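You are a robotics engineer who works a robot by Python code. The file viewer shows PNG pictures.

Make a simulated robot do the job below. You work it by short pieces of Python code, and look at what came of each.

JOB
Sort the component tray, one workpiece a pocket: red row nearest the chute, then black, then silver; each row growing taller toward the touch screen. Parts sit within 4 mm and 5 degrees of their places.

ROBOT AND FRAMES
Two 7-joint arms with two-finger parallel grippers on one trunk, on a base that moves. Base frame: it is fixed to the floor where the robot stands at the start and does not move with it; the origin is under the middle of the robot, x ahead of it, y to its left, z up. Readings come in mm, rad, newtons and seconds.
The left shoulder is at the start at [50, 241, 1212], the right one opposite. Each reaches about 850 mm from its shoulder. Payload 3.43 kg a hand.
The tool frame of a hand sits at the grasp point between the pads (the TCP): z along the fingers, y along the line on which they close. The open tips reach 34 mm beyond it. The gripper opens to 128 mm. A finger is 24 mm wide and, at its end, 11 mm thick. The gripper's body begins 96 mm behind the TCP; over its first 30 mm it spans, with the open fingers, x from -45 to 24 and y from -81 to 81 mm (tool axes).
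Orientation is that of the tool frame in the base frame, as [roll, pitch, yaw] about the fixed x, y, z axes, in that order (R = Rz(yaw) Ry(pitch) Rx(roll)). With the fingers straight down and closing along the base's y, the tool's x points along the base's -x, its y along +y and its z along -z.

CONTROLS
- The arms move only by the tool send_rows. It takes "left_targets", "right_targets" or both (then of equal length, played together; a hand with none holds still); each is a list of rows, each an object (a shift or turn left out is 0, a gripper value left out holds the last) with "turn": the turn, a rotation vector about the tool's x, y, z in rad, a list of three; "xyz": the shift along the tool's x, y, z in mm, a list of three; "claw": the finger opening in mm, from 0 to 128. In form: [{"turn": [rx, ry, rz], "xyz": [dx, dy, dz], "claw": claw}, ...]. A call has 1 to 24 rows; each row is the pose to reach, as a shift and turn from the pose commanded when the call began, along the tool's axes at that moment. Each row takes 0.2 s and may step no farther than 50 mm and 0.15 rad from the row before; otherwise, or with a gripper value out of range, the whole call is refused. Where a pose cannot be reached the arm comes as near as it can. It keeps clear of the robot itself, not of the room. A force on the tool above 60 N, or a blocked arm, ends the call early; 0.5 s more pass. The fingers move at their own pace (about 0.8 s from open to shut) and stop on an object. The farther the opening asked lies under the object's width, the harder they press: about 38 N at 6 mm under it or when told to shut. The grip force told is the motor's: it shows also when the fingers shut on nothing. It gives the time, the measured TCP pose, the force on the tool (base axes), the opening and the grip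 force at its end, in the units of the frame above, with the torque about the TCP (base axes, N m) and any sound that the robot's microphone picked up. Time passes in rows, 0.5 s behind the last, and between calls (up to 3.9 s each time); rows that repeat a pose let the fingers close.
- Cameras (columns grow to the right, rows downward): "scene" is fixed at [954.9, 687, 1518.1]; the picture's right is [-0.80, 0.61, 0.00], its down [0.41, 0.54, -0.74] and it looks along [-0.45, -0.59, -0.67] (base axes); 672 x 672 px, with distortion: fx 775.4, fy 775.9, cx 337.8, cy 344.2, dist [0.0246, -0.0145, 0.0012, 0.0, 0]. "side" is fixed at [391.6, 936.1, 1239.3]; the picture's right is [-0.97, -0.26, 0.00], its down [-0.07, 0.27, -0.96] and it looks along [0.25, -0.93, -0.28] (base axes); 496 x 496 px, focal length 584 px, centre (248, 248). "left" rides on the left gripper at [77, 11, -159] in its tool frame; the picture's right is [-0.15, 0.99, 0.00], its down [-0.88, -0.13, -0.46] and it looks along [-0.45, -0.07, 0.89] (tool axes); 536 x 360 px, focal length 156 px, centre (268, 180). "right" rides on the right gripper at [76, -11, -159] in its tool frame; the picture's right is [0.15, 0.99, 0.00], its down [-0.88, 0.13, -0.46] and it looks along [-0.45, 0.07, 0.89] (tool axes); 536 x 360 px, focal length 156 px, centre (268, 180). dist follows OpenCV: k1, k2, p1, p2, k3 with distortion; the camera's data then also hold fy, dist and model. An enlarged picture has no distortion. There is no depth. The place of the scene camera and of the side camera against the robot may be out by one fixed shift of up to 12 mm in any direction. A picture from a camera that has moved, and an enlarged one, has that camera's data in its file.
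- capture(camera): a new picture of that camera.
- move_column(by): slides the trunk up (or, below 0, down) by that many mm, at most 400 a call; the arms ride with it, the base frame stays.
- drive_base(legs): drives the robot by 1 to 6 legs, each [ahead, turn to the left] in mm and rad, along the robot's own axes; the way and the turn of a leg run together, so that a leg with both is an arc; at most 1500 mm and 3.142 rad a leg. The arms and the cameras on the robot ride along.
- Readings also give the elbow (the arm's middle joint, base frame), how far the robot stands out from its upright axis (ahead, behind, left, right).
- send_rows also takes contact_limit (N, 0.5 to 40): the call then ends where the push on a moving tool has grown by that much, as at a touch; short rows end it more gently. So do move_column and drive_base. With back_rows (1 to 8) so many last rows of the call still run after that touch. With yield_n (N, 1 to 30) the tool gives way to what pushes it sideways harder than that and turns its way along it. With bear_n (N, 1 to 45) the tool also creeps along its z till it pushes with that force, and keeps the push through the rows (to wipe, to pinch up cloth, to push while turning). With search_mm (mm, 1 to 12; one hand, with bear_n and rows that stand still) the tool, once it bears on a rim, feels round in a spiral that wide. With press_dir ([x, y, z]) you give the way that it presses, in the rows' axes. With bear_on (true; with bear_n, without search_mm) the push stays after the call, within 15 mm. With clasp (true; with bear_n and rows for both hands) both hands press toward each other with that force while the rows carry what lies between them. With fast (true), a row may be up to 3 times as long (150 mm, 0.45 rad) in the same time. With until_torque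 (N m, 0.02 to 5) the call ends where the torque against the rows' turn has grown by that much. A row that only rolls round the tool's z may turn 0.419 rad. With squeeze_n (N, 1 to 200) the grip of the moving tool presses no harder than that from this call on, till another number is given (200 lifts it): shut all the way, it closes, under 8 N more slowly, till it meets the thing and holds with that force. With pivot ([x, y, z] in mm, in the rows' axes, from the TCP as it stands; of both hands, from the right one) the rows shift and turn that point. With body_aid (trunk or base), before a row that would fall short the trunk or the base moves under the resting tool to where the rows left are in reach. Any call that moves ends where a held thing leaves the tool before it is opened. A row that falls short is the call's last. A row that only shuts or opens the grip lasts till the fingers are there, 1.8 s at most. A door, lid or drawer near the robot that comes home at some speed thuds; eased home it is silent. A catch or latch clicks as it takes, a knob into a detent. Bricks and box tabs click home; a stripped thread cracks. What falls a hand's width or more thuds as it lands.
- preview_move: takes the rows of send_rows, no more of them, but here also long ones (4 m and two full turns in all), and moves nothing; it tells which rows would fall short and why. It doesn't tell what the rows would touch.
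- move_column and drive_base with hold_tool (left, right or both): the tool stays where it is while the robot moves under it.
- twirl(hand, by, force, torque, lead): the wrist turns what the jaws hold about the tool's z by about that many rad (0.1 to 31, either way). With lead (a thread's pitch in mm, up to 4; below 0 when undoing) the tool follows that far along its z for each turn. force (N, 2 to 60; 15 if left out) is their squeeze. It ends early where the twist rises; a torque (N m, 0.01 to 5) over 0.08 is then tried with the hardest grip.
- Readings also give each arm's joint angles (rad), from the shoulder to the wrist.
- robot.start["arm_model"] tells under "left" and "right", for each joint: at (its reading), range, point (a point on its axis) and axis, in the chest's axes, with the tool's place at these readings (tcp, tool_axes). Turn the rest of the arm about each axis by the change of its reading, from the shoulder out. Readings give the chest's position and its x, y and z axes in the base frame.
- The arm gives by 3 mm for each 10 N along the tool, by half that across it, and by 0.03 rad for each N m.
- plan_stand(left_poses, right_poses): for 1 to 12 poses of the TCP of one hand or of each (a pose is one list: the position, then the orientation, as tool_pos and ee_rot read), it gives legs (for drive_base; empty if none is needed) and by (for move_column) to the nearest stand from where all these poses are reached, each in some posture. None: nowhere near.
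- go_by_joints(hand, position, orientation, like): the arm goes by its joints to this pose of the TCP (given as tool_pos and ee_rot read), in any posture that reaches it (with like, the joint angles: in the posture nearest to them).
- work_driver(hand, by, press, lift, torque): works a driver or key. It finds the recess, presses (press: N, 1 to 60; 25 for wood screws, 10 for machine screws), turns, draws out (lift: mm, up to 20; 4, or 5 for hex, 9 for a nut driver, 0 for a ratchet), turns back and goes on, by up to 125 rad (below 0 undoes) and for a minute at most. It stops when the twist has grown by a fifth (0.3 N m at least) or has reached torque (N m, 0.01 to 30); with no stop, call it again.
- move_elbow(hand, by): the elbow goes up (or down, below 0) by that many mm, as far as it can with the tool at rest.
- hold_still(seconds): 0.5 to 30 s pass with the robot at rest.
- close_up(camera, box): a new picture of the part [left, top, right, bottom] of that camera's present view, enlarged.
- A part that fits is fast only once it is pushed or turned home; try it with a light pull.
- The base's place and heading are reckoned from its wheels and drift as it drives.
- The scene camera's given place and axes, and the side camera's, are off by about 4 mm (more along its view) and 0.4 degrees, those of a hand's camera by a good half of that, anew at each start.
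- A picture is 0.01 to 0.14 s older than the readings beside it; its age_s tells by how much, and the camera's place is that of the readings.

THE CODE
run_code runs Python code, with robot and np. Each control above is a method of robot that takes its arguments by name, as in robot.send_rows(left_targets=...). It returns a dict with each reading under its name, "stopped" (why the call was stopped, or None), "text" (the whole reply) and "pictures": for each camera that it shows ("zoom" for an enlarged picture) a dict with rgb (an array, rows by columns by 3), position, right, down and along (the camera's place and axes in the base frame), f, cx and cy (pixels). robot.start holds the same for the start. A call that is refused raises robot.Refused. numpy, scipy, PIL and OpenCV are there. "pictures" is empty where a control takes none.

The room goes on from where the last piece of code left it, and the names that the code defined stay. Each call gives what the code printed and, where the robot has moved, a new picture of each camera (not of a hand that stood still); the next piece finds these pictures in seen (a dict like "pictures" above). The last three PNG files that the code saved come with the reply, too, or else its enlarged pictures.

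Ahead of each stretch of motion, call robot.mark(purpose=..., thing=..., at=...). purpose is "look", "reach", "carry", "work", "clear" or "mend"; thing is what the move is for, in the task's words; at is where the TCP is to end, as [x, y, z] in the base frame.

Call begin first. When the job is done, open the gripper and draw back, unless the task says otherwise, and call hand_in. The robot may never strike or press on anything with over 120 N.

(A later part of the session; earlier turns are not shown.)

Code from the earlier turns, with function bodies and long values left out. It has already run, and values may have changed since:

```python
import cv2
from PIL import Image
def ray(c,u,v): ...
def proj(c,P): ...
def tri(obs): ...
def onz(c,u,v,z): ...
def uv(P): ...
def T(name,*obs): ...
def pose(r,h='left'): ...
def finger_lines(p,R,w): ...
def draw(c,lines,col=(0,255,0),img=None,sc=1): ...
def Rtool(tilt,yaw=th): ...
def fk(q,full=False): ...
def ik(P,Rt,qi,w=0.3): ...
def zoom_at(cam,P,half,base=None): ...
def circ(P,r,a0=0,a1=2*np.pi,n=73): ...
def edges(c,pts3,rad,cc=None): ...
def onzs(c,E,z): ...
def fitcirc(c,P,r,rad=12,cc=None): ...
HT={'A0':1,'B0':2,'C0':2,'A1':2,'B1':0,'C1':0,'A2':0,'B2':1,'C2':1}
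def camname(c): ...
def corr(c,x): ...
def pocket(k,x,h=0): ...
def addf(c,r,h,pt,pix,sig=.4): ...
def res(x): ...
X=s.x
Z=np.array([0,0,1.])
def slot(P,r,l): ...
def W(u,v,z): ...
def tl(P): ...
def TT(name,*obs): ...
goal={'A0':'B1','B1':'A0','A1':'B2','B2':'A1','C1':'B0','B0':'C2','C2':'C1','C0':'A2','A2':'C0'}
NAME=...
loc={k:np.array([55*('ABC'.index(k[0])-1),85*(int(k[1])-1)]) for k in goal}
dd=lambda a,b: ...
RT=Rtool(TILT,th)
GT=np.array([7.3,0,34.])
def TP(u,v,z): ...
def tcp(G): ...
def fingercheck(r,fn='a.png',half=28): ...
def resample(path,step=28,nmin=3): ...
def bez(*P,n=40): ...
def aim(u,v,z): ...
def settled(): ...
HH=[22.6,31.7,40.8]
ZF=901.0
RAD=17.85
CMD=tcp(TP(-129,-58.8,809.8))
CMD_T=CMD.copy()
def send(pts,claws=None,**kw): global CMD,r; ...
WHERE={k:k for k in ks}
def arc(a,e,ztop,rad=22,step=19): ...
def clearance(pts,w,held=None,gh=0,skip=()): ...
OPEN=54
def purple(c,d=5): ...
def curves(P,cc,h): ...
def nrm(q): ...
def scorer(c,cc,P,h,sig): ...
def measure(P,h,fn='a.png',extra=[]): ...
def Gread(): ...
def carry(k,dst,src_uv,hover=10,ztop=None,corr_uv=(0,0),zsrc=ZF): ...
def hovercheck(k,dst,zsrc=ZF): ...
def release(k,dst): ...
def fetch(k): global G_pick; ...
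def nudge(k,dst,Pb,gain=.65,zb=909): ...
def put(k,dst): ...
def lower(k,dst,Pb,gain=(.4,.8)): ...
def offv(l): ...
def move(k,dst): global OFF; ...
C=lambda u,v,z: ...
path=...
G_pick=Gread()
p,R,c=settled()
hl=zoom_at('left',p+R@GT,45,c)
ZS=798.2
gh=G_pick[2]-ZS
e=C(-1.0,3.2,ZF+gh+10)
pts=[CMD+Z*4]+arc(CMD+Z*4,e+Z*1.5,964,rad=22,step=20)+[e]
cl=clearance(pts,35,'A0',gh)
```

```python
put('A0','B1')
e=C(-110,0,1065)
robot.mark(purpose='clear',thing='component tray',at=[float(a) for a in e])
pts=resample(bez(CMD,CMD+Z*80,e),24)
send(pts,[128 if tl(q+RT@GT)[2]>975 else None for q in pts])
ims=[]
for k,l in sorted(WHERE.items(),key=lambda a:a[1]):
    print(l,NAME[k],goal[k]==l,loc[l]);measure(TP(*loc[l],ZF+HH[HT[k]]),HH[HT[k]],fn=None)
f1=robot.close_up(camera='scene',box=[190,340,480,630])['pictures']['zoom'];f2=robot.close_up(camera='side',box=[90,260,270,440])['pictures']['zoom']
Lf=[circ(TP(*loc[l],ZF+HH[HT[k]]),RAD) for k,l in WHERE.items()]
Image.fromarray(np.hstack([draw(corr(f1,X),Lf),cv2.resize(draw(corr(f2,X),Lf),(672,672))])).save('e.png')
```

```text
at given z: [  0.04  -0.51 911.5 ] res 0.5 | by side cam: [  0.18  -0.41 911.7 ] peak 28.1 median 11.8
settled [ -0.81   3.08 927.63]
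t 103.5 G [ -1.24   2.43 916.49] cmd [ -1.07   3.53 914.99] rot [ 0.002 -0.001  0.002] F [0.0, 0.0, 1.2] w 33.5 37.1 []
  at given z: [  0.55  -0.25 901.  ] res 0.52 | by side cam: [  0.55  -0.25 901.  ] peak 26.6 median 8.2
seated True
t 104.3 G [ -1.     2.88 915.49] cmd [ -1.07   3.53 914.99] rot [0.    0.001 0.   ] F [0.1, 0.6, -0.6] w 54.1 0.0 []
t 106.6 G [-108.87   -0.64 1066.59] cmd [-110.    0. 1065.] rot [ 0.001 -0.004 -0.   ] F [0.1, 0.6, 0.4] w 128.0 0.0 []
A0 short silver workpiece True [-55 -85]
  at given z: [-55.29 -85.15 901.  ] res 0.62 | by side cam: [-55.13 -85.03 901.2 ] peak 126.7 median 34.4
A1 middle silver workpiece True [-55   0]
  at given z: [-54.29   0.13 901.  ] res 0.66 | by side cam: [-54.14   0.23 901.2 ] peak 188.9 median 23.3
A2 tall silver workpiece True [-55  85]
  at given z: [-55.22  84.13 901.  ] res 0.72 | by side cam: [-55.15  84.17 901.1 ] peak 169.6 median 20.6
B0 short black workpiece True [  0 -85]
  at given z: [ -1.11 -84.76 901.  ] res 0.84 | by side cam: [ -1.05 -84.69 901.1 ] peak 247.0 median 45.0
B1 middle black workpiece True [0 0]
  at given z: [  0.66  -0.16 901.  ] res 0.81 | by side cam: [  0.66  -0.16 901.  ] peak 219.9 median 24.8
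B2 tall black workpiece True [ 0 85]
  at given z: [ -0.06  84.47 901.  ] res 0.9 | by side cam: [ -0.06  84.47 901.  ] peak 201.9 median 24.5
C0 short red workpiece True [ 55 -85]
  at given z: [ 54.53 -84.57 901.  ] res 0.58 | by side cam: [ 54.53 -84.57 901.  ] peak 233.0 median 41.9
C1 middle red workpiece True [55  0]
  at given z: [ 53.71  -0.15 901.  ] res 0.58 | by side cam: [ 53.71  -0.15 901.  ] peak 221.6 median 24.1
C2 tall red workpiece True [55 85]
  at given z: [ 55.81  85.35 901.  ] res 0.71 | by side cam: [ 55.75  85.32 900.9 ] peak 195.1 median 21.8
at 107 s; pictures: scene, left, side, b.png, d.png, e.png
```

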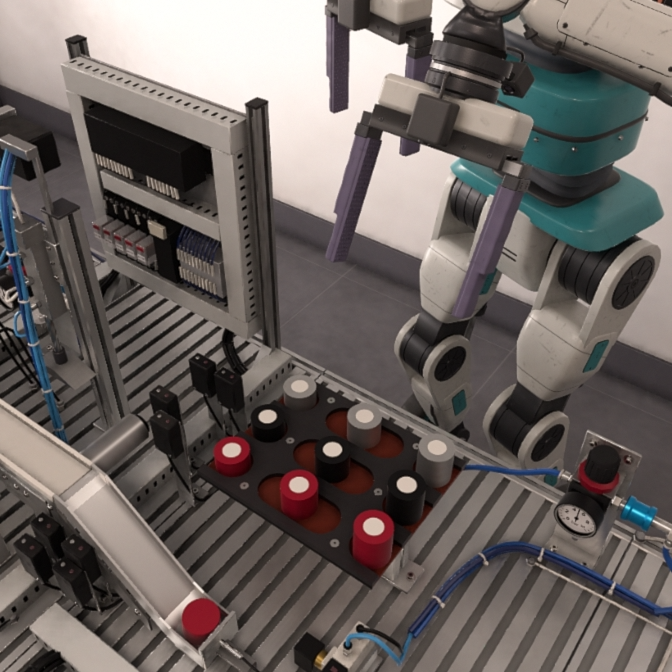

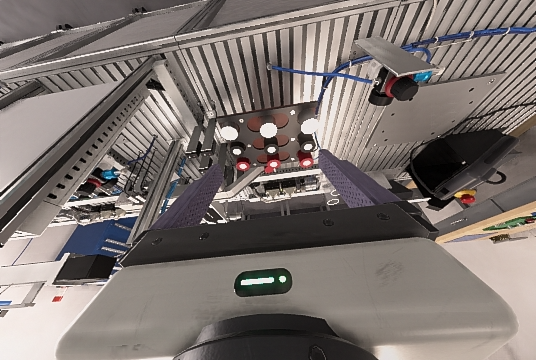

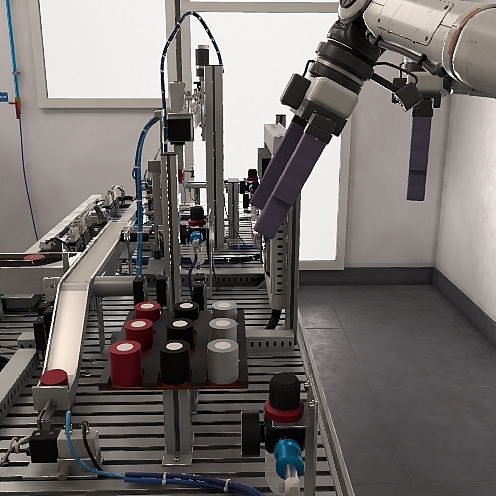

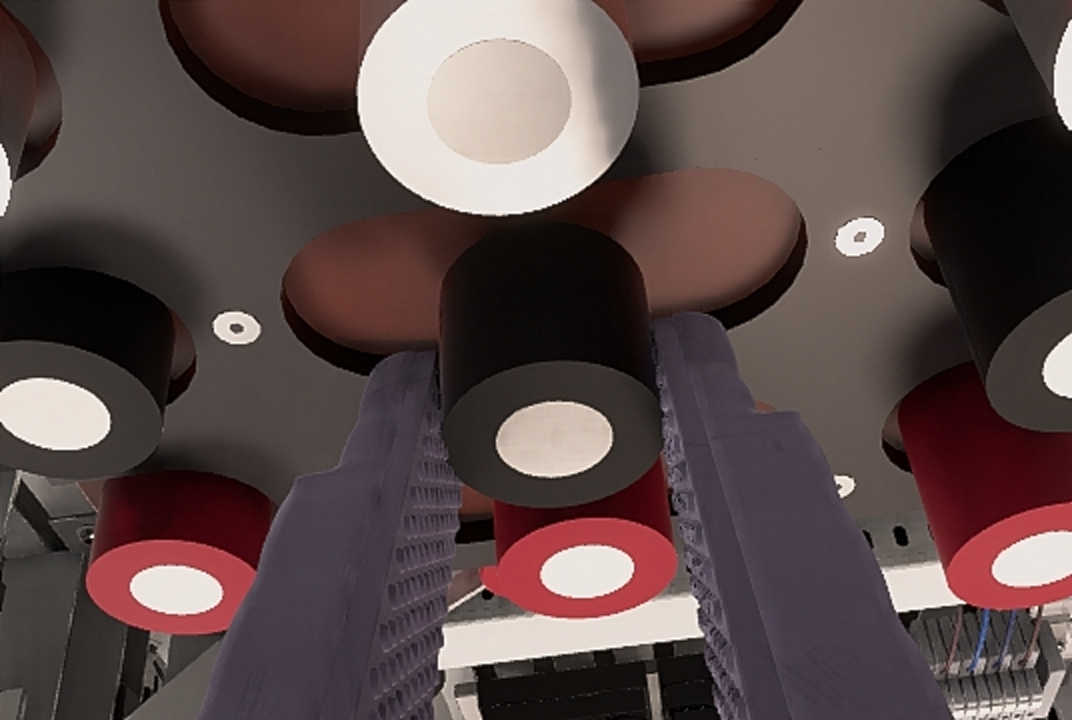

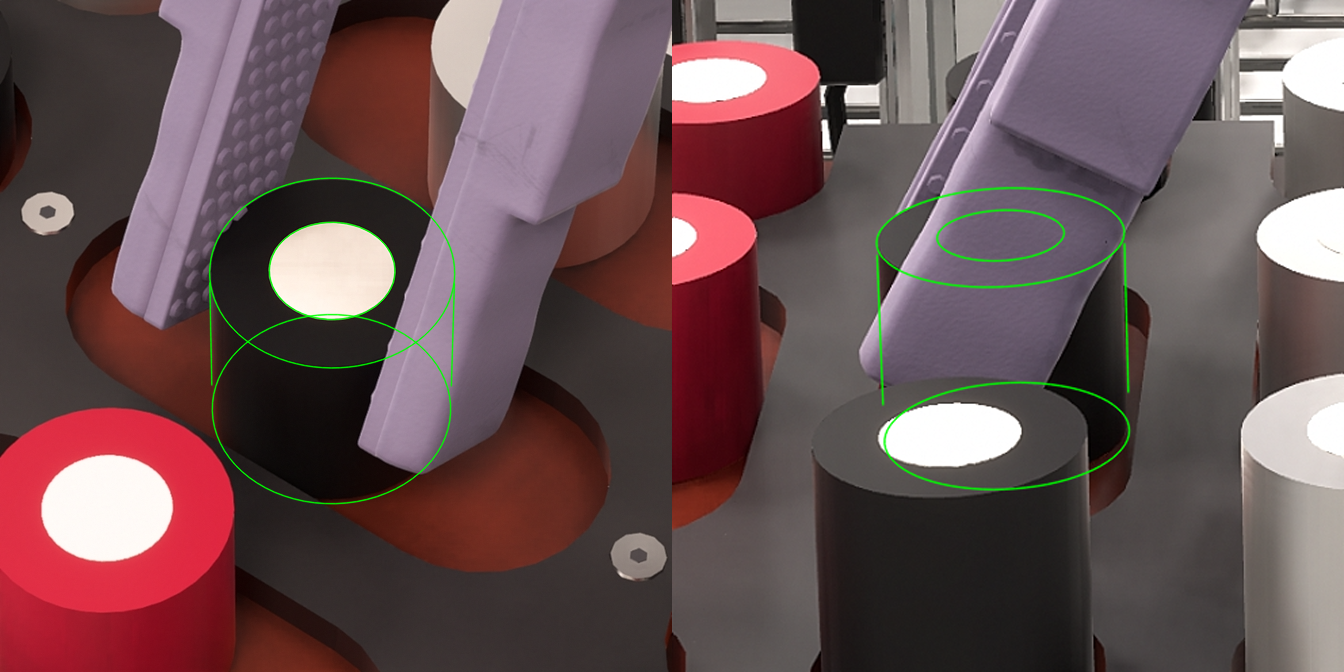

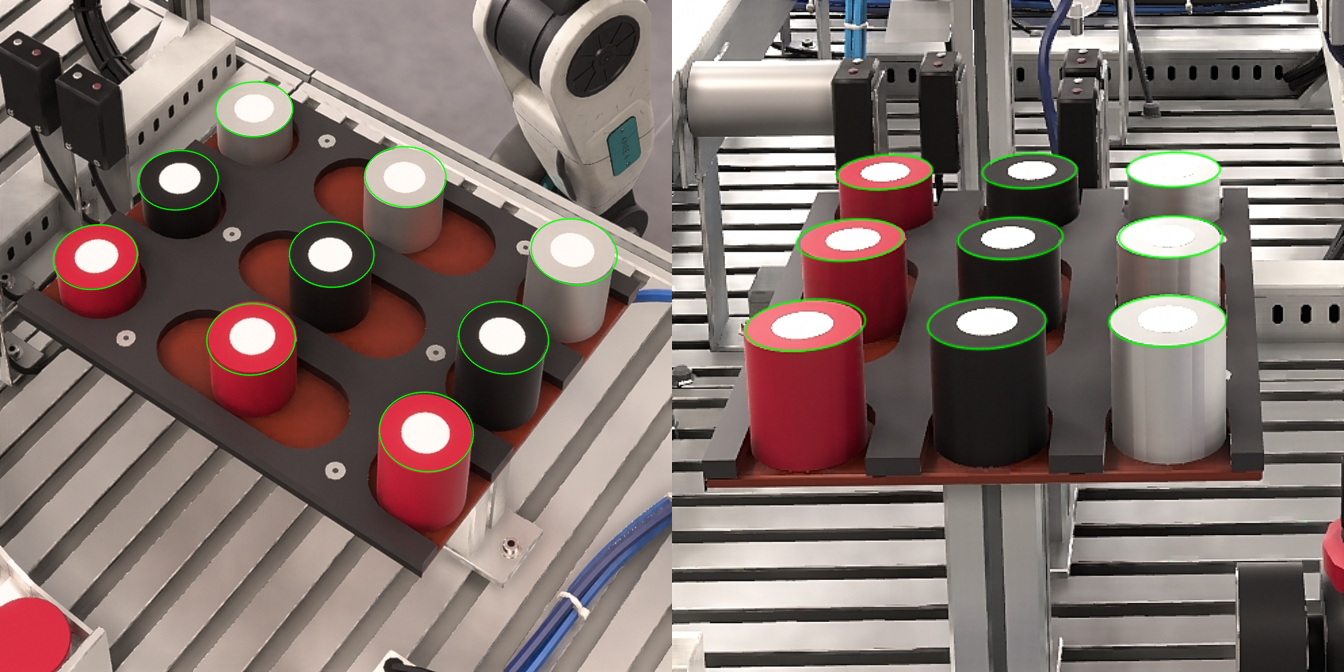

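```python
a=robot.close_up(camera='left',box=[0,170,210,330]);a=robot.close_up(camera='left',box=[396,110,536,240])
```

```text
at 107 s; pictures: 339_zoom.png, 340_zoom.png
```

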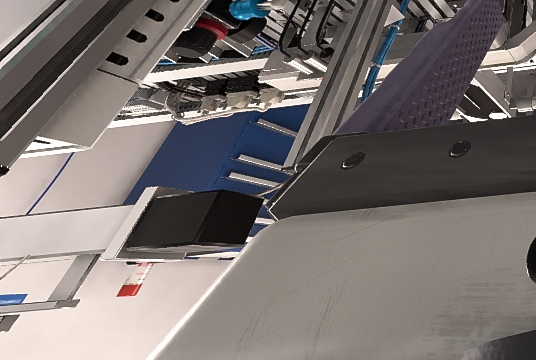

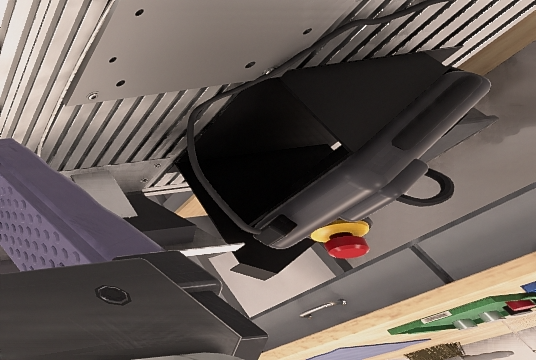

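Request:
hand_in()

```text
Handed in.
```

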